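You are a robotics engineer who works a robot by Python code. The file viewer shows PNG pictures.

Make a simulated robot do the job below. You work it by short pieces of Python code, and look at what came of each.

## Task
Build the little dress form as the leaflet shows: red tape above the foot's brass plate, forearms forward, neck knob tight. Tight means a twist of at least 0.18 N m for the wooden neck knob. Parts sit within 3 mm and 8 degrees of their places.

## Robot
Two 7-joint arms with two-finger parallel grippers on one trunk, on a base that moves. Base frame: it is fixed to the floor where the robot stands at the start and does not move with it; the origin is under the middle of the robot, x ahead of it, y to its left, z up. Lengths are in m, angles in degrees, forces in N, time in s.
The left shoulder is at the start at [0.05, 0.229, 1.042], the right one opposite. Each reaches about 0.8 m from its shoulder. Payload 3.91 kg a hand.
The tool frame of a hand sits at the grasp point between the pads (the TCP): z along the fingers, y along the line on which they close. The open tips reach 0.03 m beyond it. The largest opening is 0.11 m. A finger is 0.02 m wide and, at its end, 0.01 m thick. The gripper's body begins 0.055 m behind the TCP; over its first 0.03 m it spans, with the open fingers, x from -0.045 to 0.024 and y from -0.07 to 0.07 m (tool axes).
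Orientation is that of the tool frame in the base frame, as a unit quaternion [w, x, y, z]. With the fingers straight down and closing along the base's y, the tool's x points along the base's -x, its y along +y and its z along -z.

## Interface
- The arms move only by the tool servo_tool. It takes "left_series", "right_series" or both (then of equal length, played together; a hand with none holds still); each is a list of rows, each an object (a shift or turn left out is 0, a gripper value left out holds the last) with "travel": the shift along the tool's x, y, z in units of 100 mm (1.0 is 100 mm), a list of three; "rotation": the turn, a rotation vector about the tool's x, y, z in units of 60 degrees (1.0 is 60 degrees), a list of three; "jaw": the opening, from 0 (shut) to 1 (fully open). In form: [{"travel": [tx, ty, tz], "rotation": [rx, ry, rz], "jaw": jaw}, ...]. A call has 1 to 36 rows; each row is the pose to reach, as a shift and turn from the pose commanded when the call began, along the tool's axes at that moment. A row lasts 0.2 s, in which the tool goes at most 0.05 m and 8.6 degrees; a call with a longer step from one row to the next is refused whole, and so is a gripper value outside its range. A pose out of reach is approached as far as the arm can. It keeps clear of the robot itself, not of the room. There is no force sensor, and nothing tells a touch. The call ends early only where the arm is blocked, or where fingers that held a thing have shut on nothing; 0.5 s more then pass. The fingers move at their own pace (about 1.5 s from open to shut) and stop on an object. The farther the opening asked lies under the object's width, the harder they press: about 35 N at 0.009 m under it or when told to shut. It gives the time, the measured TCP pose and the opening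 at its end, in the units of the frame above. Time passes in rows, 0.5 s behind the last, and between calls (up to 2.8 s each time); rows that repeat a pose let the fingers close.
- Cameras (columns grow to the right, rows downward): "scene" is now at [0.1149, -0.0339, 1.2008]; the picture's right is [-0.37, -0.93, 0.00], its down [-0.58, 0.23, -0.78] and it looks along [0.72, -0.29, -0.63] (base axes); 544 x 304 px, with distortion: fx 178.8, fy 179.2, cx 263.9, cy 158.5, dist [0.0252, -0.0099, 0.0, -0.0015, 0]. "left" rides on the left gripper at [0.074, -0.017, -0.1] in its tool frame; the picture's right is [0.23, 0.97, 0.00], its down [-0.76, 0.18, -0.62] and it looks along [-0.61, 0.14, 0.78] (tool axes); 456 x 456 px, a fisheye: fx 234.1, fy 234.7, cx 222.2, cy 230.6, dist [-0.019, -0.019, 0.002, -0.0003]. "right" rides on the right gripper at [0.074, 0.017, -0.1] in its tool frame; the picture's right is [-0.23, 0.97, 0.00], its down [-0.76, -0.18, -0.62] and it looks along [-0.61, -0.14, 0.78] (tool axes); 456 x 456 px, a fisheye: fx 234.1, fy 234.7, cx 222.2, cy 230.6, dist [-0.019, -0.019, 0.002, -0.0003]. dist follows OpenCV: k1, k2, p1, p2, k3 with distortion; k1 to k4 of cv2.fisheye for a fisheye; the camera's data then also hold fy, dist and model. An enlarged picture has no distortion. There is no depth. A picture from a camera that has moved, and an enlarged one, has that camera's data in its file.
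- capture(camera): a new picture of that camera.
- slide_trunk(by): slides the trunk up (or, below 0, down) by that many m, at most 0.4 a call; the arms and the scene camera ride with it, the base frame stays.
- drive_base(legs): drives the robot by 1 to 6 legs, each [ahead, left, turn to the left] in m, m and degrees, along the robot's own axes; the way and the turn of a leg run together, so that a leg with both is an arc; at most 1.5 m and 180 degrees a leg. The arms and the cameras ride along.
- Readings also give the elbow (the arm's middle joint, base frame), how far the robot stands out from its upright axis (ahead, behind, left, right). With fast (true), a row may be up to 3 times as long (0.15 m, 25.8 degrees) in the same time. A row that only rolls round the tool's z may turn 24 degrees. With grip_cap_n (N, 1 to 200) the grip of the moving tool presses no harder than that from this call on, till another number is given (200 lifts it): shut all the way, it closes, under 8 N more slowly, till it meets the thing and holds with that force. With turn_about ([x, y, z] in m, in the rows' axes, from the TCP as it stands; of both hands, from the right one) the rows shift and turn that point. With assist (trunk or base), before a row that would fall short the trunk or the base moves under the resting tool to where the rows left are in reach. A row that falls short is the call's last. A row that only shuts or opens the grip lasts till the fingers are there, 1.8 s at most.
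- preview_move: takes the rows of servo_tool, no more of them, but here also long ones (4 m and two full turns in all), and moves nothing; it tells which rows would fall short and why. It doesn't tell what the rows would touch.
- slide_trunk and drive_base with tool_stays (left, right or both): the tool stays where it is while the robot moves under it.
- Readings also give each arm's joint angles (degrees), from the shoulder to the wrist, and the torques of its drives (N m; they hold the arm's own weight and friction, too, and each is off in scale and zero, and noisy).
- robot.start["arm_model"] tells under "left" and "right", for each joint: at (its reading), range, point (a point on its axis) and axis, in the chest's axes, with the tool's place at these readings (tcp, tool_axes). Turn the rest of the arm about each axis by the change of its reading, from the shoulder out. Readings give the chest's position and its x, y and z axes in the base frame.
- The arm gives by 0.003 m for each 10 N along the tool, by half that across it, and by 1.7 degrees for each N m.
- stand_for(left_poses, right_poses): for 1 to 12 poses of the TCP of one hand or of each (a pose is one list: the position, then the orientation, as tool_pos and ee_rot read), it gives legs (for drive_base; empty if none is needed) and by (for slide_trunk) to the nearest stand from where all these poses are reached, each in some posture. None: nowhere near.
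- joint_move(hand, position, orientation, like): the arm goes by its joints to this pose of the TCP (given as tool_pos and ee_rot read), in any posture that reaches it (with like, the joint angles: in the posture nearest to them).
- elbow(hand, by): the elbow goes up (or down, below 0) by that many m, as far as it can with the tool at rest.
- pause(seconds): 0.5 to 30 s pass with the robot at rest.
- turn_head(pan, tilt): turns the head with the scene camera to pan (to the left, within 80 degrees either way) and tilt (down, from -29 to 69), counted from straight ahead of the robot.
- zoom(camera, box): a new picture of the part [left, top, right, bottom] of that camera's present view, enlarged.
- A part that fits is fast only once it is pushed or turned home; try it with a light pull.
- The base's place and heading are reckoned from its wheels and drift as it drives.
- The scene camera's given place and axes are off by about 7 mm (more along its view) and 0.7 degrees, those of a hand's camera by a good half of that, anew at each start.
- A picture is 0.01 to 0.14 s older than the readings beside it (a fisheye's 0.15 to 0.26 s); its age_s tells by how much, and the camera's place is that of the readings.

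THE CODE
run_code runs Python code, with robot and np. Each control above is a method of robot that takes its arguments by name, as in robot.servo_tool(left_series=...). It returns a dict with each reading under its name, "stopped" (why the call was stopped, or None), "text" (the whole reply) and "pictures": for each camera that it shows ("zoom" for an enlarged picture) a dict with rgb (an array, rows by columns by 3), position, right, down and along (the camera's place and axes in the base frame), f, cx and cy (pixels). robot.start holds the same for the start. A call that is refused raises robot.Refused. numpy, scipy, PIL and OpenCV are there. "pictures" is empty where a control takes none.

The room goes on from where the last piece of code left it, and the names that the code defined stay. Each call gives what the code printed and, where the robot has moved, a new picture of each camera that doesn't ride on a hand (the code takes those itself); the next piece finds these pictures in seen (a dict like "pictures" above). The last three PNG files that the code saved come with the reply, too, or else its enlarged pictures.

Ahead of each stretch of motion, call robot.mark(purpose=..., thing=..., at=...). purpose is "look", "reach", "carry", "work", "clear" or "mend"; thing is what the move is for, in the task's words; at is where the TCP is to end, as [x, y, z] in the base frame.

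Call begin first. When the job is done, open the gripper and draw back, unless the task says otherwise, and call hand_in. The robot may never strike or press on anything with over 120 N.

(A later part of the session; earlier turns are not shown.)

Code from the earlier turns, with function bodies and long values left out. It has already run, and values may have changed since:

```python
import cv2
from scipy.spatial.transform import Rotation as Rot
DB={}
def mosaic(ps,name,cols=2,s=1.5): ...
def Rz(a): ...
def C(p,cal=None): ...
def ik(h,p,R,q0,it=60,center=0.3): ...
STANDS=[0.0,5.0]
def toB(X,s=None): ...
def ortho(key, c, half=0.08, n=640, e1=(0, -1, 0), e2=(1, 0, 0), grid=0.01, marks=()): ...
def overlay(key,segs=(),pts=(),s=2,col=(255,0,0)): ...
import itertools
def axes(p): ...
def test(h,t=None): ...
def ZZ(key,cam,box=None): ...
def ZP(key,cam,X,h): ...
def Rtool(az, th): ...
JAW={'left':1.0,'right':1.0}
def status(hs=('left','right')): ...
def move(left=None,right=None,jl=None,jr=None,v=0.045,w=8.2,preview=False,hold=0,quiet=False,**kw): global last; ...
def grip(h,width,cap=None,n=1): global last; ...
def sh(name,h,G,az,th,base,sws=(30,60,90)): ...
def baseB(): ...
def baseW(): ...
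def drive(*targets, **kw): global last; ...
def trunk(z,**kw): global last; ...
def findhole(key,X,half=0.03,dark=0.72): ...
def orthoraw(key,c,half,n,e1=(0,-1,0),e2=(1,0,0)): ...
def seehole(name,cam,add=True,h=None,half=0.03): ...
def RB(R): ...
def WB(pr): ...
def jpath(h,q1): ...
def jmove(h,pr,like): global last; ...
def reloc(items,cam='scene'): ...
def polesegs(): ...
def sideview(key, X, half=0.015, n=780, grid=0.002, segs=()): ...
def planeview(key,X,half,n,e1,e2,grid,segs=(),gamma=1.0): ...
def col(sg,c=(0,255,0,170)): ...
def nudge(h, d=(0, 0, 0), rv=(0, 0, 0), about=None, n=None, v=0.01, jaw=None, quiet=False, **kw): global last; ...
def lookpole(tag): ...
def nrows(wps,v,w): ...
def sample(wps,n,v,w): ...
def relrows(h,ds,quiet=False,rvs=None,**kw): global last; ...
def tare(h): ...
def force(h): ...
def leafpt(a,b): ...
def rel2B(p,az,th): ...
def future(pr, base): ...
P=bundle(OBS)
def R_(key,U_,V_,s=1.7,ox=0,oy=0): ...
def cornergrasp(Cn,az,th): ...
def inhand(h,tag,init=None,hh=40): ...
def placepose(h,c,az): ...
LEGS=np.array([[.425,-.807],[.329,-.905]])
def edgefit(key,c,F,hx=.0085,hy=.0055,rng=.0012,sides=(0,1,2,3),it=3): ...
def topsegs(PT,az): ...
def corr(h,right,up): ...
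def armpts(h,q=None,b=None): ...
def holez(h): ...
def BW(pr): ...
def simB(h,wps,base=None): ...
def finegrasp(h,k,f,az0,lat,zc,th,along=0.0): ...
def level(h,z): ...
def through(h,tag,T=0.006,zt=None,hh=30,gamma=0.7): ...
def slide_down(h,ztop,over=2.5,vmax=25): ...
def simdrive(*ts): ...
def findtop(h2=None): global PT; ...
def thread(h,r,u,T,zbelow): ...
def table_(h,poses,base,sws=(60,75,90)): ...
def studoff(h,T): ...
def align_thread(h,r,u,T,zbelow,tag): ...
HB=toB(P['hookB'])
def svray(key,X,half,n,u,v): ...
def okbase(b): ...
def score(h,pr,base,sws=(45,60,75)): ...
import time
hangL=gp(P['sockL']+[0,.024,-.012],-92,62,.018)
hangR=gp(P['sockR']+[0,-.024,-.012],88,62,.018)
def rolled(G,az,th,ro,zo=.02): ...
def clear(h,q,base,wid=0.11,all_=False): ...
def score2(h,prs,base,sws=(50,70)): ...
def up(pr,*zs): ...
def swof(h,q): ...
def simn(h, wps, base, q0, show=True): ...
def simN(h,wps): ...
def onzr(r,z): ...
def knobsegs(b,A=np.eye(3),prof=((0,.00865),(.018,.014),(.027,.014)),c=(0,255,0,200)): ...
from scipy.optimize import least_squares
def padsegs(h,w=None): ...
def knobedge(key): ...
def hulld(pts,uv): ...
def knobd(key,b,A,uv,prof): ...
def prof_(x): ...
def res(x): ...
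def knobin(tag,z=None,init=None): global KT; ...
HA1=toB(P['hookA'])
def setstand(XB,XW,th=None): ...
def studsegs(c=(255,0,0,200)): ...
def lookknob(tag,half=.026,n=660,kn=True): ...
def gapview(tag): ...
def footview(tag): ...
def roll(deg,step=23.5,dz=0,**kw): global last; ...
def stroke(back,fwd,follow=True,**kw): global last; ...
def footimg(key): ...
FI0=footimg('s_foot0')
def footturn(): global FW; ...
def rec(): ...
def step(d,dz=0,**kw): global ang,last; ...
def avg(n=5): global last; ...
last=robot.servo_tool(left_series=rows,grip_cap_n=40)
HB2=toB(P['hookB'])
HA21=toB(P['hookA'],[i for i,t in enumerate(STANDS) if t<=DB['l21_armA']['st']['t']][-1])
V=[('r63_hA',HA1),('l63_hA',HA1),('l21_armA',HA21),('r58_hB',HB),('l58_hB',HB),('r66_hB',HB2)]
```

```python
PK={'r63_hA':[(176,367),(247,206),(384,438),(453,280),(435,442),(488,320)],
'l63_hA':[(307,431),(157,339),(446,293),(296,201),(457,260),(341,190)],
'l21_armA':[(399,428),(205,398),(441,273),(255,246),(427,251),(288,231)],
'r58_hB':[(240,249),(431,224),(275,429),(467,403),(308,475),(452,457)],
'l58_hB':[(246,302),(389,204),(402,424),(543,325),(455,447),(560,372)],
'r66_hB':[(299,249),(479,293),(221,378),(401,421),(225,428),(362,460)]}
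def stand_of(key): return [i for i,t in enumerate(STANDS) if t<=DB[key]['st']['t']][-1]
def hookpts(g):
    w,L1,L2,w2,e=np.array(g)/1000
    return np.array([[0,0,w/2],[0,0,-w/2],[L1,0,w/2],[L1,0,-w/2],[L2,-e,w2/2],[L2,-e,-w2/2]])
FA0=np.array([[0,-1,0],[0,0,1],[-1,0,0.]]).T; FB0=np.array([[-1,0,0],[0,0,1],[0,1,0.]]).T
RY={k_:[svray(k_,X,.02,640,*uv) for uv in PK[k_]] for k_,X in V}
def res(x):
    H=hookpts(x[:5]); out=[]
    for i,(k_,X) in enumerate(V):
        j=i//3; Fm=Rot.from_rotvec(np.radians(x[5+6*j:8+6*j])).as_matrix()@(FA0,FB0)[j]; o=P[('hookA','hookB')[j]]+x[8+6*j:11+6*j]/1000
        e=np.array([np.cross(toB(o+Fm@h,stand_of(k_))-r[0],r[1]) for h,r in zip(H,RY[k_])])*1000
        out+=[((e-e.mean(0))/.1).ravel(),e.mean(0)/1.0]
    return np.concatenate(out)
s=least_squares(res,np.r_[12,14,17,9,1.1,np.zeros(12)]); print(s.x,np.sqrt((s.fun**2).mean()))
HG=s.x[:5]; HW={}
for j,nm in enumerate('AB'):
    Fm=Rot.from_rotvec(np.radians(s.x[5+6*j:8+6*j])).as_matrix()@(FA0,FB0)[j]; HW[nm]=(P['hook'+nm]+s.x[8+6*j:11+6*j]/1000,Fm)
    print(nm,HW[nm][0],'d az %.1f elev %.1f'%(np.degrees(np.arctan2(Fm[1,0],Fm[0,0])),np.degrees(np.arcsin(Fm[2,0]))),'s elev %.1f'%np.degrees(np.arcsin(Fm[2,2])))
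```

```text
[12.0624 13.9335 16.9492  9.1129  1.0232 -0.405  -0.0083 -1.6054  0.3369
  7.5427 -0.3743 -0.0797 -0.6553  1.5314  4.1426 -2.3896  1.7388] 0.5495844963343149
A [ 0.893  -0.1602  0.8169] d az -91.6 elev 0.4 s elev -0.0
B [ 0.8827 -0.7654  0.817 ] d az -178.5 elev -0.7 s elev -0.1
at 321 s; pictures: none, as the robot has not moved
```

```python
t0=time.time()
GB=np.array([.803,-.7742,.7945])
bases=[b for b in itertools.product((-.02,.02,.05,.08,.11,.14,.16),(-.62,-.58,-.54,-.5,-.46,-.4,-.3,-.2),(0,10,20,30,40),(1.08,1.14,1.2,1.26)) if okbase(b)]; print(len(bases))
for az,ro in((4,0),(4,10),(16,0),(16,8),(28,0),(-20,-8),(-32,0)):
    out=[]
    for b in bases:
        pk=max((score2('right',up(rolled(GB,az,th,ro),0,.05),b,(70,80)),th) for th in(45,55,65))
        out.append((pk[0][0],b,pk))
    out.sort(key=lambda x:-x[0]); print('B by right',az,ro,rolled(GB,az,55,ro)[1][:,2])
    for o in out[:4]: print('   ',*o[1:])
print(time.time()-t0)
```

```text
740
B by right 4 0 [ 0.5722  0.04   -0.8192]
    (0.02, -0.58, 40, 1.08) ((7.2, 70, [8.0, 71.0, 2.0, 83.0, -127.0, 67.0, 31.0], 0.012, ('fore', 'form')), 55)
    (0.02, -0.58, 30, 1.08) ((6.8, 70, [48.0, 63.0, -39.0, 75.0, -128.0, 66.0, 31.0], 0.011, ('fore', 'form')), 55)
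    (-0.02, -0.62, 40, 1.08) ((5.8, 70, [38.0, 68.0, -28.0, 70.0, -127.0, 65.0, 30.0], 0.01, ('fore', 'form')), 55)
    (0.05, -0.54, 30, 1.08) ((5.8, 70, [31.0, 68.0, -22.0, 83.0, -127.0, 66.0, 30.0], 0.01, ('fore', 'form')), 55)
B by right 4 10 [ 0.5623  0.1819 -0.8067]
    (0.02, -0.58, 40, 1.08) ((19.3, 70, [1.0, 71.0, 9.0, 80.0, -117.0, 61.0, 28.0], 0.032, ('fore', 'form')), 55)
    (0.02, -0.58, 30, 1.08) ((19.0, 80, [55.0, 69.0, -53.0, 73.0, -111.0, 55.0, 32.0], 0.032, ('fore', 'top')), 55)
    (-0.02, -0.62, 40, 1.08) ((18.0, 80, [42.0, 74.0, -39.0, 69.0, -110.0, 54.0, 31.0], 0.03, ('fore', 'top')), 55)
    (0.05, -0.54, 30, 1.08) ((17.8, 70, [25.0, 69.0, -16.0, 80.0, -116.0, 61.0, 27.0], 0.03, ('fore', 'form')), 55)
B by right 16 0 [ 0.5514  0.1581 -0.8192]
    (0.02, -0.58, 30, 1.08) ((18.7, 70, [28.0, 62.0, -25.0, 76.0, -128.0, 46.0, 18.0], 0.031, ('fore2', 'form')), 45)
    (-0.02, -0.62, 40, 1.08) ((18.5, 70, [16.0, 65.0, -10.0, 72.0, -127.0, 45.0, 17.0], 0.031, ('fore2', 'form')), 45)
    (-0.02, -0.62, 30, 1.08) ((18.1, 70, [46.0, 56.0, -42.0, 63.0, -126.0, 44.0, 17.0], 0.03, ('fore2', 'form')), 45)
    (0.02, -0.58, 40, 1.08) ((17.9, 70, [-9.0, 64.0, 14.0, 83.0, -127.0, 47.0, 16.0], 0.03, ('fore2', 'form')), 45)
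B by right 16 8 [ 0.5199  0.2677 -0.8112]
    (0.02, -0.58, 40, 1.08) ((24.0, 80, [-1.0, 78.0, 4.0, 76.0, -101.0, 55.0, 12.0], 0.04, ('fore', 'top')), 55)
    (0.02, -0.58, 30, 1.08) ((23.7, 80, [56.0, 69.0, -53.0, 69.0, -101.0, 54.0, 12.0], 0.039, ('fore', 'top')), 55)
    (-0.02, -0.62, 40, 1.08) ((22.6, 80, [43.0, 75.0, -40.0, 65.0, -101.0, 54.0, 11.0], 0.038, ('fore', 'top')), 55)
    (0.05, -0.54, 30, 1.08) ((22.6, 80, [35.0, 75.0, -33.0, 76.0, -101.0, 55.0, 11.0], 0.038, ('fore', 'top')), 55)
B by right 28 0 [ 0.5064  0.2693 -0.8192]
    (0.02, -0.58, 40, 1.08) ((23.5, 80, [2.0, 78.0, 2.0, 76.0, -100.0, 56.0, -3.0], 0.039, ('fore', 'top')), 55)
    (0.02, -0.58, 30, 1.08) ((23.1, 80, [57.0, 69.0, -54.0, 68.0, -100.0, 55.0, -3.0], 0.038, ('fore', 'top')), 55)
    (0.05, -0.54, 30, 1.08) ((22.1, 80, [37.0, 75.0, -35.0, 76.0, -100.0, 56.0, -5.0], 0.037, ('fore', 'top')), 55)
    (-0.02, -0.62, 40, 1.08) ((21.8, 80, [45.0, 74.0, -42.0, 64.0, -100.0, 55.0, -4.0], 0.036, ('fore', 'top')), 55)
B by right -20 -8 [ 0.5    -0.3033 -0.8112]
    (0.11, -0.2, 40, 1.26) ((-0.2, 70, [-3.0, 56.0, 19.0, 15.0, -94.0, 17.0, -36.0], 0.009, ('fore', 'form')), 45)
    (0.11, -0.2, 20, 1.14) ((-1.1, 80, [58.0, 58.0, -55.0, 17.0, -109.0, 51.0, -3.0], -0.002, ('fore', 'form')), 65)
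    (0.08, -0.2, 40, 1.2) ((-1.2, 80, [-14.0, 62.0, 19.0, 29.0, -110.0, 22.0, -7.0], -0.002, ('fore', 'form')), 45)
    (0.05, -0.2, 30, 1.08) ((-1.5, 80, [48.0, 71.0, -42.0, 23.0, -109.0, 46.0, -3.0], -0.003, ('fore', 'form')), 55)
B by right -32 0 [ 0.4864 -0.3039 -0.8192]
    (0.11, -0.2, 10, 1.2) ((-1.5, 80, [54.0, 42.0, -57.0, 15.0, -121.0, 23.0, 23.0], -0.002, ('fore', 'form')), 45)
    (0.05, -0.2, 40, 1.08) ((-1.6, 80, [-32.0, 71.0, 38.0, 44.0, -122.0, 39.0, 25.0], -0.003, ('fore', 'form')), 45)
    (0.08, -0.2, 30, 1.2) ((-1.6, 80, [17.0, 62.0, -16.0, 27.0, -124.0, 24.0, 24.0], -0.003, ('fore', 'form')), 45)
    (0.14, -0.2, 40, 1.26) ((-2.1, 80, [-24.0, 53.0, 27.0, 38.0, -129.0, 19.0, 23.0], -0.004, ('fore', 'form')), 45)
121.38628196716309
at 321 s; pictures: none, as the robot has not moved
```

```python
out=[]
for b in itertools.product((0,.02,.035),(-.56,-.575,-.59),(20,25,30,35),(1.10,1.12)):
    if not okbase(b): continue
    pk=max((score2('right',up(rolled(GB,18,th,5),0,.05),b,(60,70,80)),th) for th in(45,50,55))
    out.append((pk[0][0],b,pk,round(min(np.hypot(b[0]-l[0],b[1]-l[1]) for l in LEGS),3)))
out.sort(key=lambda x:-x[0])
for o in out[:14]: print('   ',*o[1:])
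for b in((.02,-.575,-15,1.11),(.02,-.575,-5,1.11),(.02,-.575,0,1.11)):
    print(b,score2('left',up(hangL,0,.03),b,(60,75)),score2('right',up(hangR,0,.03),b,(60,75)))
print(baseW(),swof('right',last['right_joint angles']))
```

```text
(0.02, -0.59, 20, 1.1) ((23.0, 80, [61.0, 50.0, -66.0, 57.0, -107.0, 41.0, 9.0], 0.038, ('body', 'table')), 50) 0.441
    (0.02, -0.59, 25, 1.12) ((23.0, 80, [51.0, 56.0, -57.0, 61.0, -109.0, 40.0, 10.0], 0.038, ('body', 'table')), 50) 0.441
    (0.02, -0.59, 30, 1.1) ((23.0, 80, [41.0, 65.0, -45.0, 69.0, -111.0, 42.0, 13.0], 0.038, ('body', 'table')), 50) 0.441
    (0.035, -0.575, 20, 1.1) ((23.0, 80, [58.0, 54.0, -62.0, 63.0, -108.0, 42.0, 10.0], 0.038, ('body', 'table')), 50) 0.442
    (0.035, -0.575, 20, 1.12) ((23.0, 80, [56.0, 52.0, -62.0, 61.0, -108.0, 40.0, 9.0], 0.038, ('body', 'table')), 50) 0.442
    (0.035, -0.575, 25, 1.1) ((23.0, 80, [48.0, 61.0, -52.0, 69.0, -110.0, 42.0, 12.0], 0.038, ('body', 'table')), 50) 0.442
    (0.035, -0.575, 25, 1.12) ((23.0, 80, [46.0, 60.0, -52.0, 66.0, -110.0, 40.0, 11.0], 0.038, ('body', 'table')), 50) 0.442
    (0.035, -0.575, 35, 1.12) ((23.0, 80, [11.0, 69.0, -16.0, 75.0, -112.0, 41.0, 12.0], 0.038, ('body', 'table')), 50) 0.442
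    (0.02, -0.59, 25, 1.1) ((22.9, 60, [41.0, 51.0, -30.0, 64.0, -122.0, 52.0, 5.0], 0.038, ('body', 'table')), 50) 0.441
    (0.02, -0.59, 30, 1.12) ((22.9, 60, [29.0, 54.0, -18.0, 67.0, -122.0, 50.0, 4.0], 0.038, ('body', 'table')), 50) 0.441
    (0.02, -0.59, 35, 1.1) ((22.9, 60, [16.0, 58.0, -3.0, 73.0, -122.0, 53.0, 6.0], 0.038, ('body', 'table')), 50) 0.441
    (0.02, -0.59, 35, 1.12) ((22.9, 60, [15.0, 57.0, -4.0, 71.0, -123.0, 51.0, 4.0], 0.038, ('body', 'table')), 50) 0.441
    (0.035, -0.575, 30, 1.1) ((22.9, 60, [23.0, 56.0, -12.0, 73.0, -122.0, 53.0, 6.0], 0.038, ('body', 'table')), 50) 0.442
    (0.035, -0.575, 30, 1.12) ((22.9, 60, [22.0, 55.0, -12.0, 71.0, -123.0, 51.0, 4.0], 0.038, ('body', 'table')), 50) 0.442
(0.02, -0.575, -15, 1.11) (-99,) (-99,)
(0.02, -0.575, -5, 1.11) (-99,) (-99,)
(0.02, -0.575, 0, 1.11) (-99,) (-99,)
[  0.0019  -0.561  -14.3501   1.2763] (np.float64(69.04614101571471), array([ 0.4427,  0.1173, -0.1686]))
at 321 s; pictures: none, as the robot has not moved
```

```python
for b in((.025,-.577,-15,1.11),(.025,-.577,-5,1.11),(.025,-.577,0,1.11),(.025,-.577,5,1.11)):
    print(b,score2('left',up(hangL,0,.03),b,(60,70)),score2('right',up(hangR,0,.03),b,(60,70)))
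S3=(.025,-.577,22,1.11); print(min(np.hypot(S3[0]-l[0],S3[1]-l[1]) for l in LEGS))
gB=rolled(GB,18,50,5)
preB=(np.array([.60,-.90,1.0]),Rtool(35,38))
# the right hand waits at preB while the trunk and base move under it
b0=baseW(); q=simn('right',[preB],b0,last['right_joint angles'])[0]
def under(h,pr,b0,b1,q):
    mm=999;mc=(9,);me=0
    for t in np.linspace(0,1,15):
        b=np.array(b0)+(np.array(b1)-np.array(b0))*t; Rb=Rz(b[2]); q,e,m=ik(h,Rb.T@(pr[0]-b[[0,1,3]]),Rb.T@pr[1],q,it=14,center=.03); mm=min(mm,m);me=max(me,e);mc=min(mc,clear(h,q,b))
    print('under',me,mm,mc,q.round(0),swof(h,q)[0]); return q
b1=np.r_[b0[:3],S3[3]]
pnow=BW(test('right')); q=np.array(last['right_joint angles'])
q=under('right',pnow,b0,b1,q); q=under('right',pnow,b1,S3,q)
wr=[(np.array([.60,-.90,1.02]),Rtool(40,30)),(np.array([.73,-.84,.92]),gB[1]),(gB[0]+[-.005,-.005,.05],gB[1]),gB]
q=simn('right',wr,S3,q)[0]; print(clear('right',q,S3,all_=True))
```

```text
(0.025, -0.577, -15, 1.11) (25.9, 60, [86.0, 26.0, -54.0, 82.0, -88.0, 98.0, -21.0], 0.088, ('body', 'top')) (12.1, 60, [92.0, 19.0, -57.0, 52.0, -82.0, 107.0, -63.0], 0.088, ('body', 'top'))
(0.025, -0.577, -5, 1.11) (27.2, 60, [89.0, 11.0, -56.0, 69.0, -90.0, 97.0, -28.0], 0.088, ('body', 'top')) (12.3, 60, [89.0, 37.0, -55.0, 68.0, -79.0, 107.0, -55.0], 0.088, ('body', 'top'))
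(0.025, -0.577, 0, 1.11) (27.7, 60, [90.0, 3.0, -56.0, 62.0, -91.0, 97.0, -33.0], 0.088, ('body', 'top')) (12.3, 60, [87.0, 45.0, -53.0, 75.0, -77.0, 107.0, -52.0], 0.088, ('body', 'top'))
(0.025, -0.577, 5, 1.11) (27.1, 60, [92.0, -5.0, -56.0, 53.0, -91.0, 96.0, -38.0], 0.088, ('body', 'top')) (12.2, 60, [84.0, 53.0, -51.0, 80.0, -75.0, 107.0, -49.0], 0.088, ('body', 'top'))
0.447213595499958
right err 0.0000 margin 60 clear 0.054 ('body', 'top', 8) of 8 end 0.054 ('body', 'top') q [ 66.  37. -77.  62. -71.  36. -45.] sw 82
under 3.517791805148527e-07 53.565075250928615 (np.float64(0.12694226840834677), 'body', 'top') [ 62.  54. -51.  90. -42.  53. -61.] 67.30669560018698
under 1.0983245510019104e-06 17.25650326717522 (np.float64(0.1269419425790912), 'body', 'top') [  53.  130.  -75.  119.   22.   49. -113.] 117.43630973598968
right err 0.1442 margin 1 clear 0.002 ('fore', 'top', 17) of 20 end 0.007 ('fore', 'top') q [-65. 141.  10.  63.  32.  11. -65.] sw 155
[(np.float64(0.007006588882712585), 'fore', 'top'), (np.float64(0.014004485827874363), 'fore', 'form'), (np.float64(0.016033190368218417), 'fore2', 'top'), (np.float64(0.022525536075633686), 'fore2', 'form')]
at 321 s; pictures: none, as the robot has not moved
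```

```python
wr=[(np.array([.77,-.815,.92]),gB[1]),(gB[0]+[-.003,-.003,.05],gB[1]),gB]
for preB in((np.array([.64,-.93,1.05]),Rtool(15,40)),(np.array([.64,-.96,1.05]),Rtool(0,45))):
    q=simn('right',[(np.array([.50,-.90,1.07]),Rtool(45,20)),preB],b0,last['right_joint angles'])[0]
    q=under('right',preB,b0,b1,q); q=under('right',preB,b1,S3,q); q=simn('right',wr,S3,q)[0]; print(clear('right',q,S3,all_=True))
print('riding along')
rdy=(np.array([.70,-.90,1.02]),Rtool(14,45)); fr=future(rdy,S3); print(fr[0])
q=simN('right',[fr])[0]; print(min(clear('right',q,b1+(np.array(S3)-b1)*t) for t in np.linspace(0,1,12))); q=simn('right',wr,S3,q)[0]; print(clear('right',q,S3,all_=True))
```

```text
right err 0.0000 margin 56 clear 0.072 ('body', 'top', 9) of 11 end 0.072 ('body', 'top') q [ 79.  35. -90.  62. -92.  30.  -4.] sw 91
under 1.3132339270451286e-06 57.421828238942425 (np.float64(0.07195496880010509), 'body', 'top') [ 94.  36. -86.  64. -89.  48.  -1.] 85.89884350798486
under 6.417886787478067e-07 38.160789932994646 (np.float64(0.07195471484270939), 'body', 'top') [ 98. 103. -85. 106. -98.  54.  12.] 80.64115462946337
right err 0.0000 margin 39 clear 0.035 ('fore', 'top', 12) of 15 end 0.038 ('body', 'table') q [ 74.  57. -94.  60. -92.  30.  11.] sw 101
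[(np.float64(0.038212155111174415), 'body', 'table'), (np.float64(0.04090955023870255), 'fore', 'form'), (np.float64(0.044804780314493475), 'fore', 'top'), (np.float64(0.04644057130443235), 'fore2', 'form')]
right err 0.0000 margin 54 clear 0.083 ('body', 'top', 9) of 13 end 0.084 ('body', 'top') q [  82.   33.  -93.   61. -109.   37.   23.] sw 93
under 1.9505909342706316e-06 53.9876516982803 (np.float64(0.08431798083027724), 'body', 'top') [  97.   34.  -88.   62. -100.   54.   17.] 87.73260251817975
under 9.288644155968894e-07 39.09416253411251 (np.float64(0.08431766345413323), 'body', 'top') [ 102.  101.  -86.  105. -108.   65.   28.] 78.50846724254893
right err 0.0000 margin 40 clear 0.035 ('fore', 'top', 13) of 16 end 0.038 ('body', 'table') q [ 74.  57. -95.  60. -91.  29.  11.] sw 102
[(np.float64(0.03821215486630252), 'body', 'table'), (np.float64(0.040556263460081385), 'fore', 'form'), (np.float64(0.04398680601065841), 'fore', 'top'), (np.float64(0.04614605784607775), 'fore2', 'form')]
riding along
[ 0.3326 -1.216   1.1863]
right err 0.0000 margin 41 clear 0.141 ('body', 'top', 0) of 18 end 0.415 ('body', 'top') q [  61.   89.  -53.   94. -101.   55.   16.] sw 84
(np.float64(0.05605475782024794), 'body', 'top')
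right err 0.0000 margin 51 clear 0.038 ('body', 'table', 12) of 12 end 0.038 ('body', 'table') q [  55.   54.  -59.   60. -108.   41.    8.] sw 79
[(np.float64(0.03821207188905879), 'body', 'table'), (np.float64(0.0468107379784863), 'fore', 'form'), (np.float64(0.05010562154266066), 'fore2', 'form'), (np.float64(0.06061002255252533), 'fore', 'top')]
at 321 s; pictures: none, as the robot has not moved
```

```python
pL,RL=test('left'); parkL=rel2B([.38,.27,.04],-65,35)
wl=[(pL+[0,0,.038],RL),(pL+[-.02,.08,.08],Rtool(-85,70)),parkL]
q,e,m,c=simN('left',wl); r=move(left=wl,right=[fr],preview=True)
assert 'every row' in r['text'] and m>5
robot.mark(purpose='clear',thing='neck knob',at=parkL[0].tolist())
last=robot.servo_tool(left_series=[{'travel':[0,0,-.075]},{'travel':[0,0,-.075],'jaw':.046/.11}]); JAW['left']=.046/.11; status(['left'])
ok=move(left=wl,right=[fr],jl=.055,jr=.058)
if ok:
    robot.mark(purpose='reach',thing='arm',at=toB(gB[0]).tolist())
    trunk(S3[3])
    if simdrive(S3)>.045:
        drive(S3[:3]); status()
        ZZ('s67','scene'); ZZ('r67','right'); ZZ('l67','left')
        pts=[toB(P[n]) for n in('LTL','LTR','LBL','sockL','sockR','F1','F2','F3','F4','hookB','hookA')]
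        mosaic([overlay('s67',pts=pts,s=2.5)],'a.png',1,1); mosaic([overlay('r67',pts=pts,s=1.7),overlay('l67',pts=pts,s=1.7)],'b.png',2,1)
```

```text
left err 0.0000 margin 12 clear 0.079 ('body', 'top', 0) of 18 end 0.293 ('body', 'leaf') q [ 65.  86. -34. 117. -49.  70. -30.] sw 70
13 rows: every row is in reach
t 322.0 stopped None base [-0.0046, -0.551, -15.4] chest 1.2773
left [ 0.5381 -0.734   1.1589] az -94.02 th 89.94 roll 0.16 w 0.0461 
  q [92.2, -8.2, -74.5, 38.5, -100.5, 101.2, -32.8] tau [11.17, 1.34, 4.55, -0.09, -0.27, 0.04, -0.01] elbow [0.3807, -0.4842, 1.2952]
t 324.9 stopped None base [-0.0046, -0.5511, -15.4] chest 1.2775
left [ 0.4299 -0.3885  1.3156] az -80.46 th 35.17 roll -0.28 w 0.0551 
  q [53.8, 86.1, -22.1, 117.3, -49.5, 70.8, -29.3] tau [4.24, 7.23, 6.02, -3.31, -0.06, -0.8, 0.09] elbow [0.2198, -0.0533, 1.2736]
right [ 0.3314 -1.215   1.1878] az -23.69 th 44.70 roll 0.27 w 0.0579 
  q [56.5, 89.8, -48.4, 95.1, -101.4, 54.3, 16.6] tau [4.3, 6.71, 4.88, 0.1, -0.22, -0.99, 0.0] elbow [-0.0793, -1.0879, 1.2796]
trunk None [-0.004, -0.5506, 1.1106]
left (np.float64(0.1577544178712739), 'body', 'leaf')
right (np.float64(0.054367604516723525), 'body', 'top')
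[[ 0.019 -0.016 36.35 ]] None -> [ 0.0239 -0.5748 21.9499  1.1096]
t 329.8 stopped None base [0.0149, -0.5652, 20.9] chest 1.1096
left [ 0.2659 -0.1747  1.1474] az -43.82 th 35.26 roll -0.19 w 0.0551 
  q [54.5, 86.4, -23.0, 117.4, -49.3, 70.6, -29.4] tau [3.67, 7.4, 6.32, -2.82, -0.01, -0.91, 0.07] elbow [-0.1038, -0.0321, 1.1077]
right [ 0.6806 -0.8962  1.0216] az 13.02 th 44.66 roll 0.30 w 0.0579 
  q [56.8, 89.7, -48.5, 95.0, -101.5, 54.4, 16.6] tau [4.38, 7.17, 5.02, -0.12, -0.15, -0.92, -0.07] elbow [0.276, -1.0408, 1.1107]
at 330 s; pictures: scene, a.png, b.png
```

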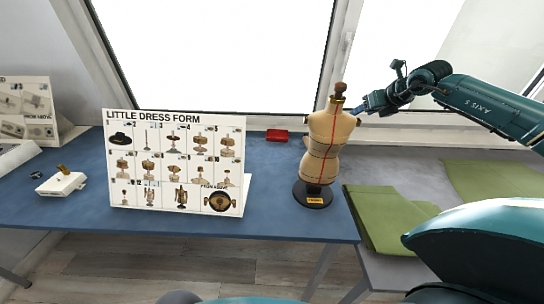

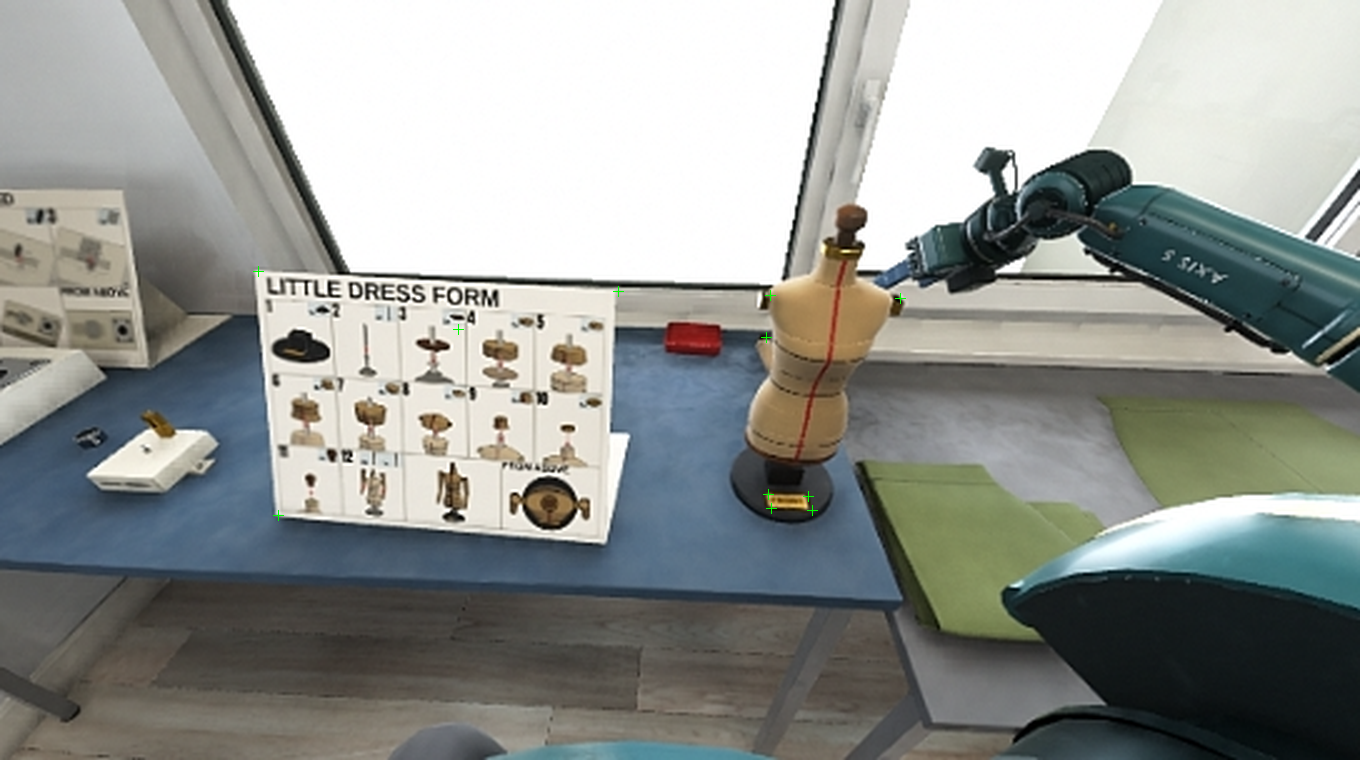

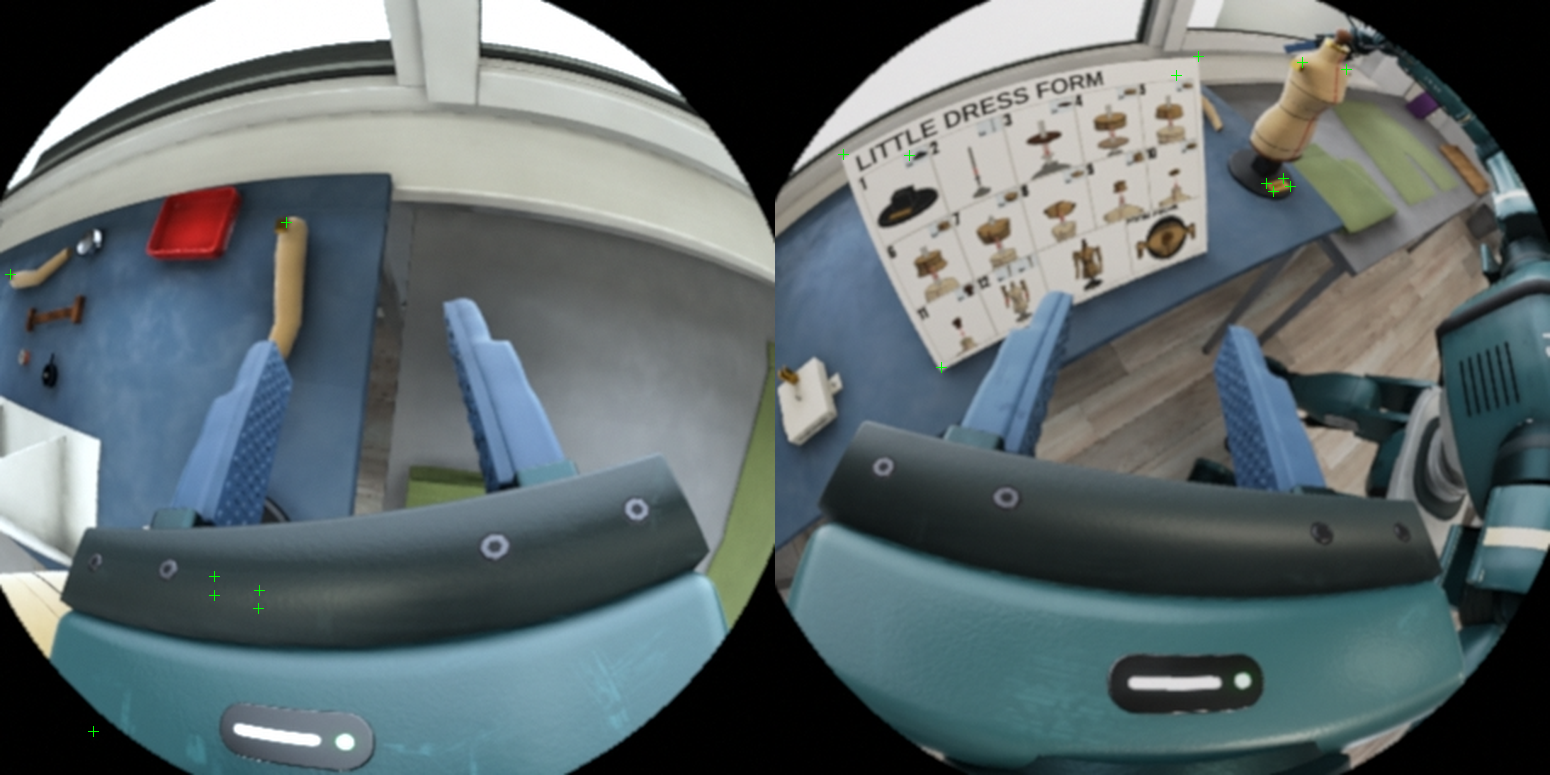

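```python
ZZ('s67_12','scene',[130,180,205,215]); ZZ('s67_top','scene',[195,180,250,218]); ZP('s67_form','scene',toB(P['axis']*[1,1,0]+[0,0,.98]),75)
mosaic([C('s67_12'),C('s67_top'),C('s67_form')],'a.png',2,1.7)
XFW=np.mean([P[n] for n in('F1','F2','F3','F4')],0)
def relocF():
    X=toB(XFW); ZP('s_footn','scene',X,16)
    g=cv2.cvtColor(orthoraw('s_footn',X,.05,400,np.array([0,-1.,0]),np.array([1.,0,0])),cv2.COLOR_RGB2GRAY).astype(np.float32)
    t=FI0[80:200,20:260]; m=cv2.matchTemplate(g,t,cv2.TM_CCOEFF_NORMED); v,u=np.unravel_index(m.argmax(),m.shape)
    d=np.array([-(v-140),-(u-80),0])*.00025; print('plate',m.max(),d)
    if m.max()>.75: setstand(X+d,XFW)
relocF()
cB=toB([.79,-.77,.7945]); ZP('r67_B','right',cB,70); mosaic([ortho('r67_B',cB,.11,880,grid=.01)],'b.png',1,1)
```

```text
plate 0.98098403 [0.0013 0.003  0.    ]
stand [-0.0019 -0.0146  0.0183] [ 0.0227 -0.5778 21.9499  1.1096]
at 330 s; pictures: a.png, b.png
```

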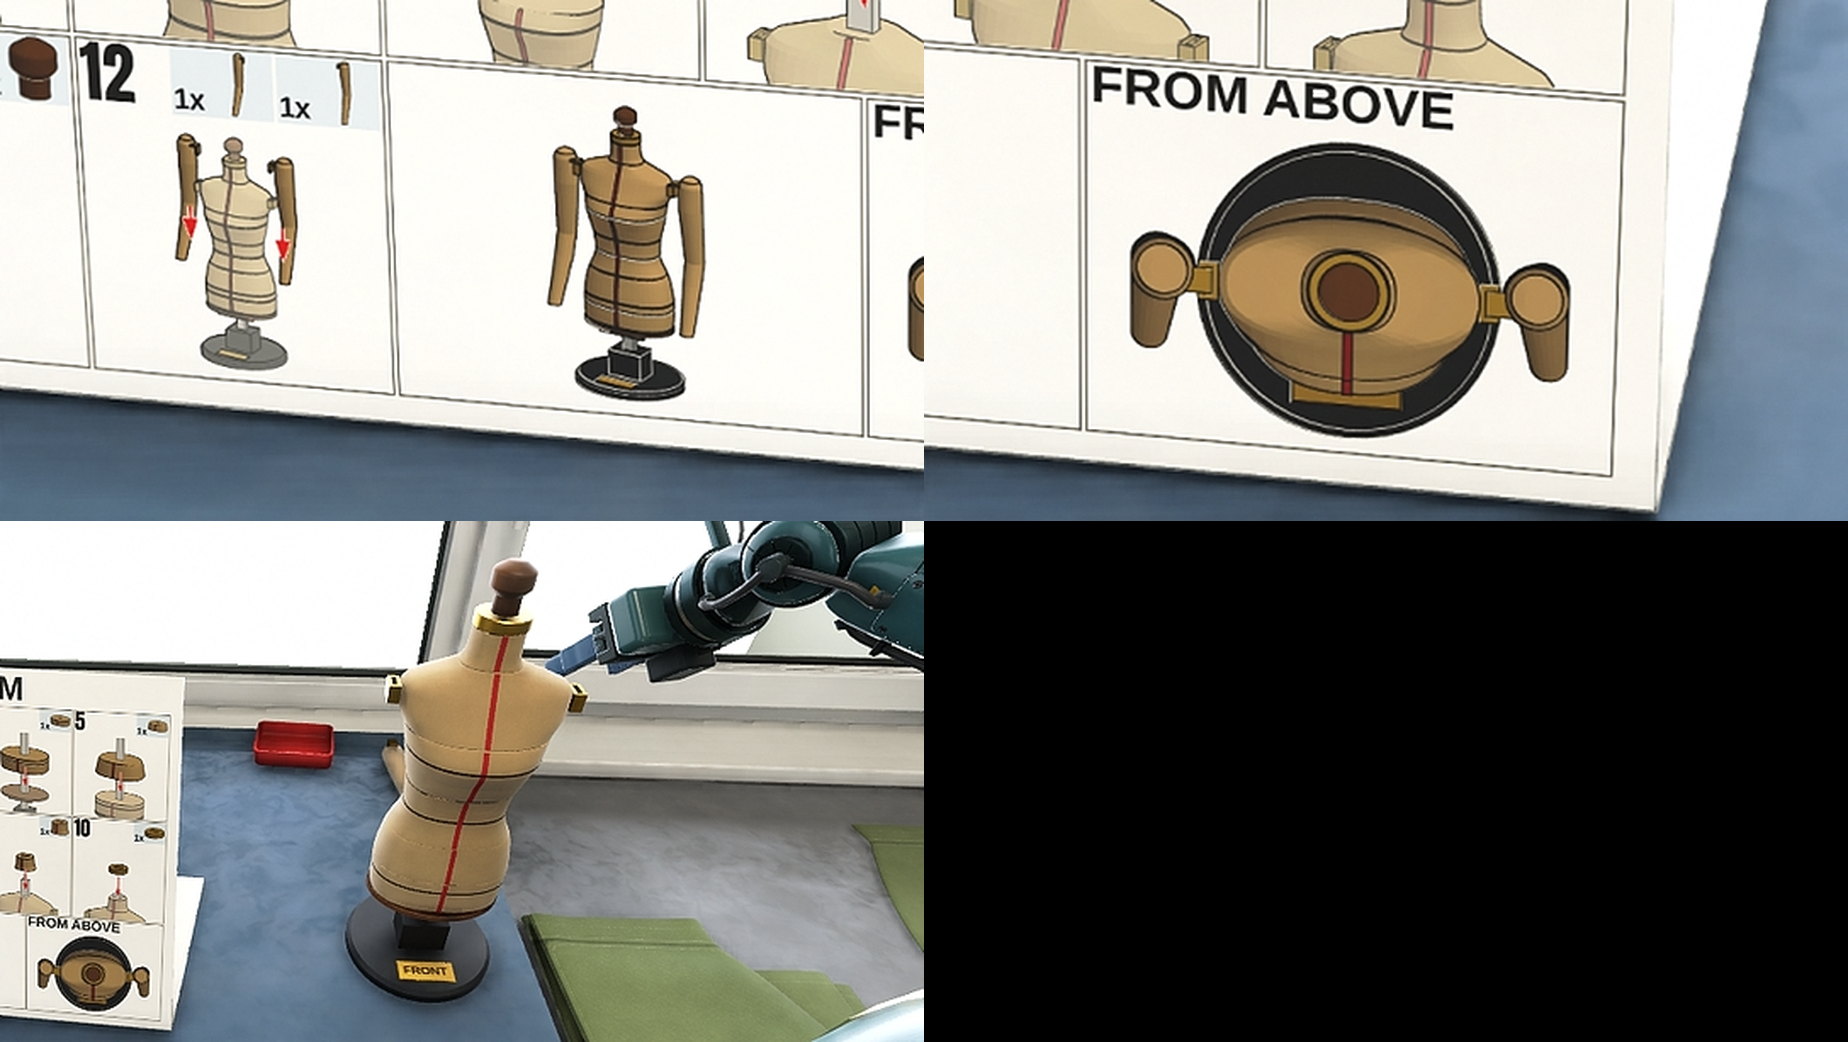

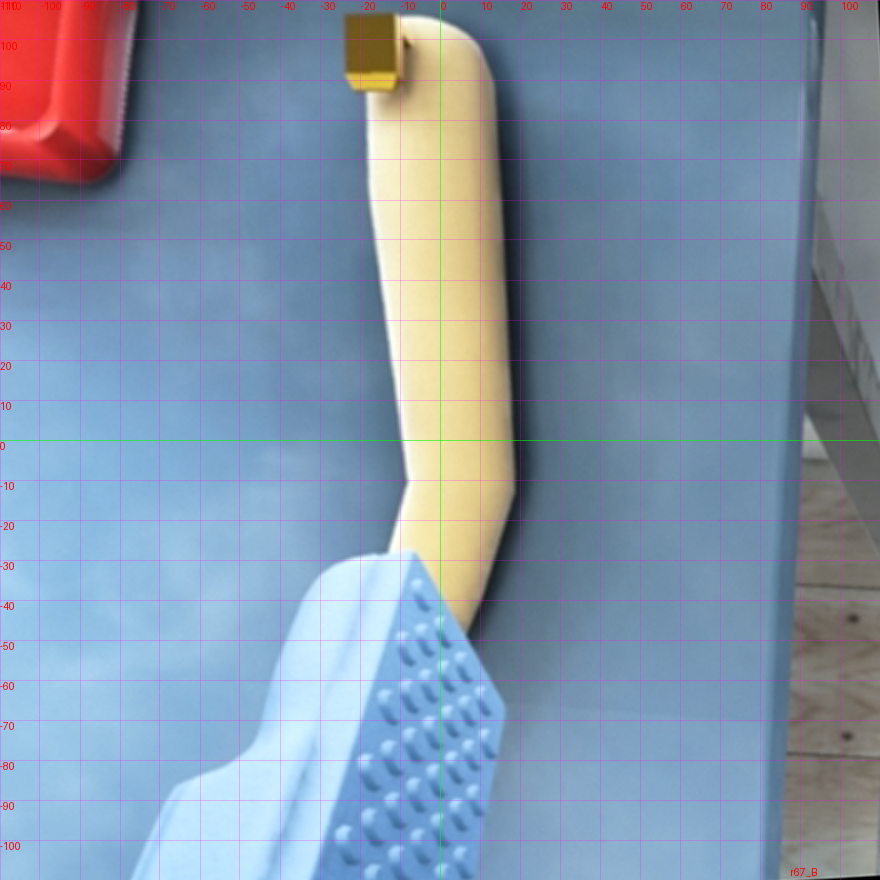

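```python
def armgrasp(G,az,th,ro,zc):
    R=rolled(G,az,th,ro)[1]; Cn=np.array(G)*[1,1,0]-Rz(az)[:,0]*.0015+[0,0,zc]; return Cn-R@[-.01,0,.03],R
G=cB+[.017,-.0022,0]; gB=armgrasp(G,15,51,3,.7848)
wr=[(gB[0]+[-.025,-.04,.11],gB[1]),(gB[0]+[-.003,-.003,.045],gB[1])]
q,e,m,c=simN('right',wr+[gB]); print(clear('right',q,baseW(),all_=True)); print(score2('right',[BW(w) for w in wr+[gB]],baseW(),(60,70,80,90)))
r=move(right=wr+[gB],preview=True)
if c[0]>.025 and 'every row' in r['text']:
    ok=move(right=wr,jr=.05)
    ZZ('r68','right'); ZP('r68_B','right',G+[.03,0,0],110); mosaic([ortho('r68_B',G,.09,900,grid=.01),C('r68')],'b.png',2,1)
```

```text
right err 0.0000 margin 49 clear 0.035 ('fore', 'form', 10) of 12 end 0.036 ('fore', 'form') q [  55.   52.  -56.   59. -114.   45.   11.] sw 75
[(np.float64(0.035836213843792736), 'fore', 'form'), (np.float64(0.040460697354843374), 'fore2', 'form'), (np.float64(0.04596484373799982), 'body', 'table'), (np.float64(0.05245946639769555), 'fore', 'top')]
(16.3, 90, [72.0, 58.0, -80.0, 65.0, -104.0, 42.0, 17.0], 0.027, ('fore', 'top'))
9 rows: every row is in reach
t 331.8 stopped None base [0.015, -0.5652, 20.9] chest 1.1096
right [ 0.7806 -0.7798  0.8585] az 14.83 th 51.09 roll -3.04 w 0.0501 
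  q [57.0, 54.9, -53.3, 64.5, -115.3, 51.0, 13.1] tau [8.78, 5.74, 4.1, 2.46, -0.08, -0.84, 0.01] elbow [0.3907, -0.926, 1.0177]
at 332 s; pictures: scene, b.png
```

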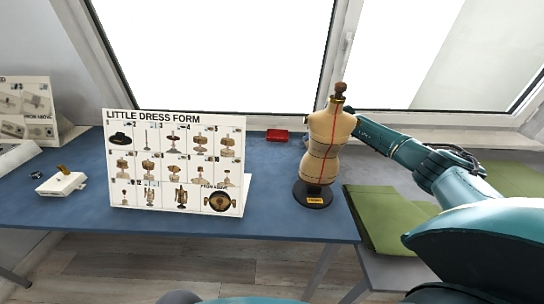

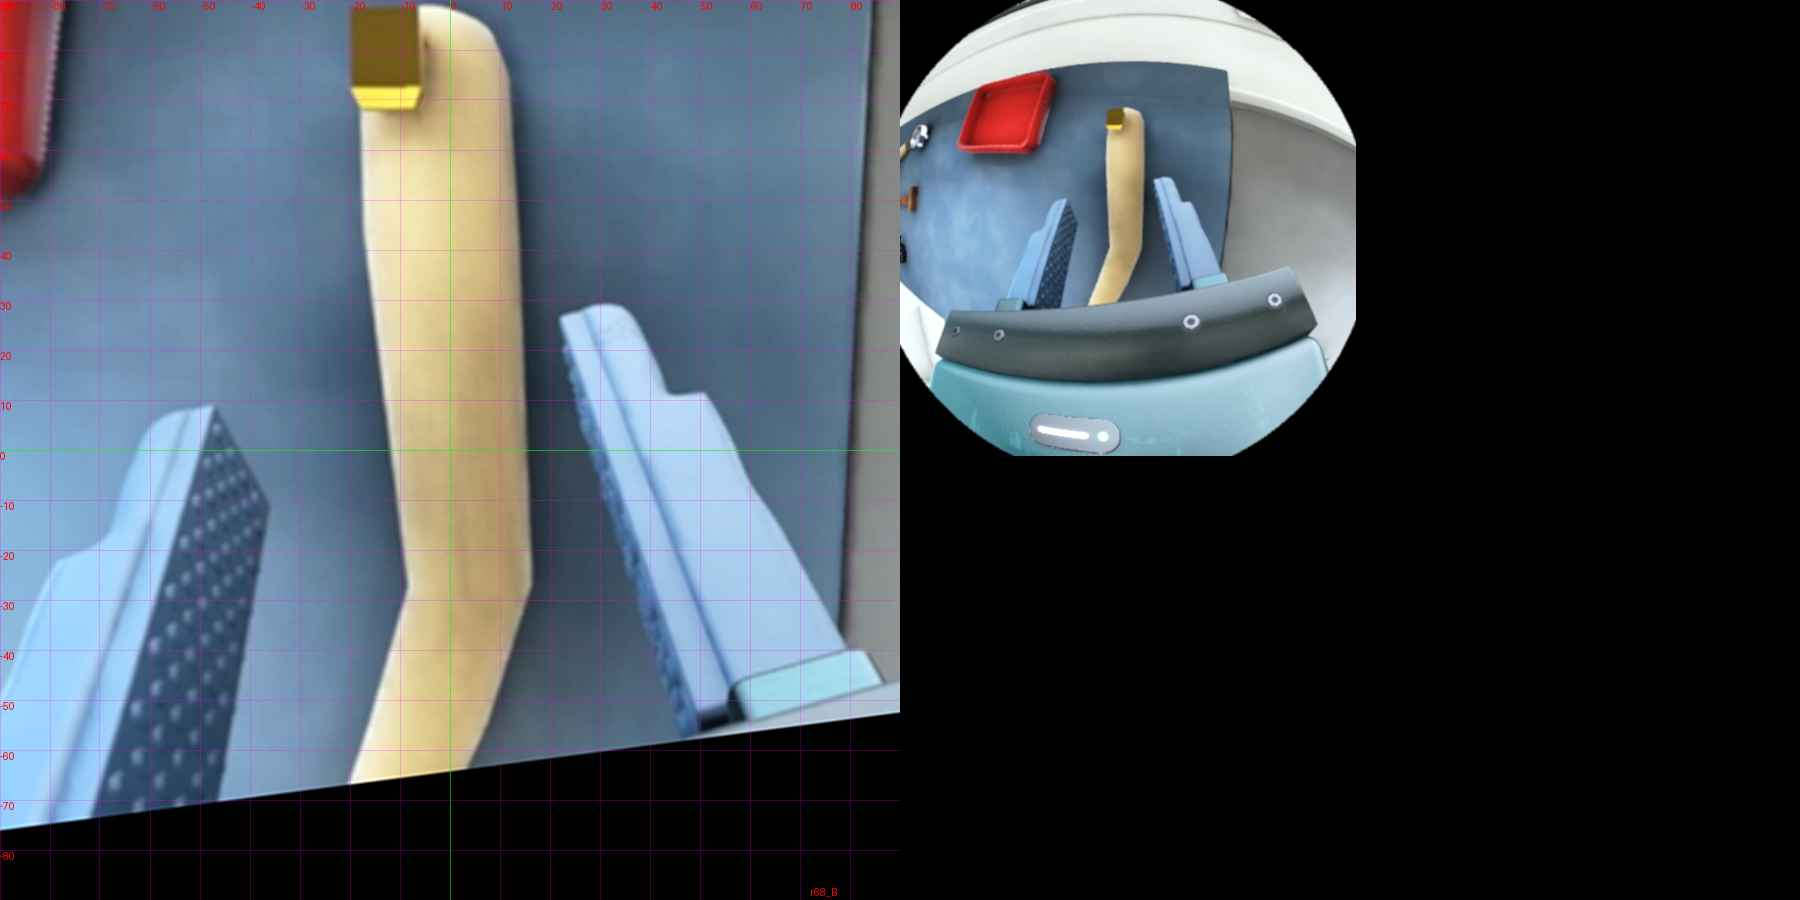

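```python
G=G+[0,-.0015,0]; gB=armgrasp(G,14,51,2.5,.7845)
tare('right'); ok=move(right=[gB],jr=.046,v=.03); force('right')
grip('right',0,cap=30); force('right')
ZZ('r69','right'); ZP('r69_B','right',G+[.03,0,0],120); HBn=G+[.075,.016,.0225]; ZP('r69_h','right',HBn,28)
mosaic([ortho('r69_B',G,.1,800,grid=.01),sideview('r69_h',HBn,.02,800,.004)],'b.png',2,1)
```

```text
t 332.6 stopped None base [0.015, -0.5652, 20.9] chest 1.1096
right [ 0.7834 -0.7783  0.8145] az 14.28 th 51.07 roll -2.51 w 0.0468 
  q [54.0, 51.8, -54.2, 59.6, -116.5, 45.7, 12.1] tau [8.81, 5.63, 3.79, 2.62, -0.09, -0.88, 0.02] elbow [0.3875, -0.9173, 0.9993]
  pushes with [ 0.3  0.3 -0.4]
t 333.8 stopped None base [0.015, -0.5652, 20.9] chest 1.1096
right [ 0.7833 -0.7775  0.8148] az 14.45 th 50.63 roll -2.49 w 0.0259 
  q [53.7, 52.1, -54.2, 60.2, -116.9, 45.2, 12.7] tau [9.04, 5.32, 3.92, 1.87, 0.0, -0.84, -0.1] elbow [0.3867, -0.9134, 0.9981]
  pushes with [ 1.5  0.1 -1.1]
at 334 s; pictures: scene, b.png
```

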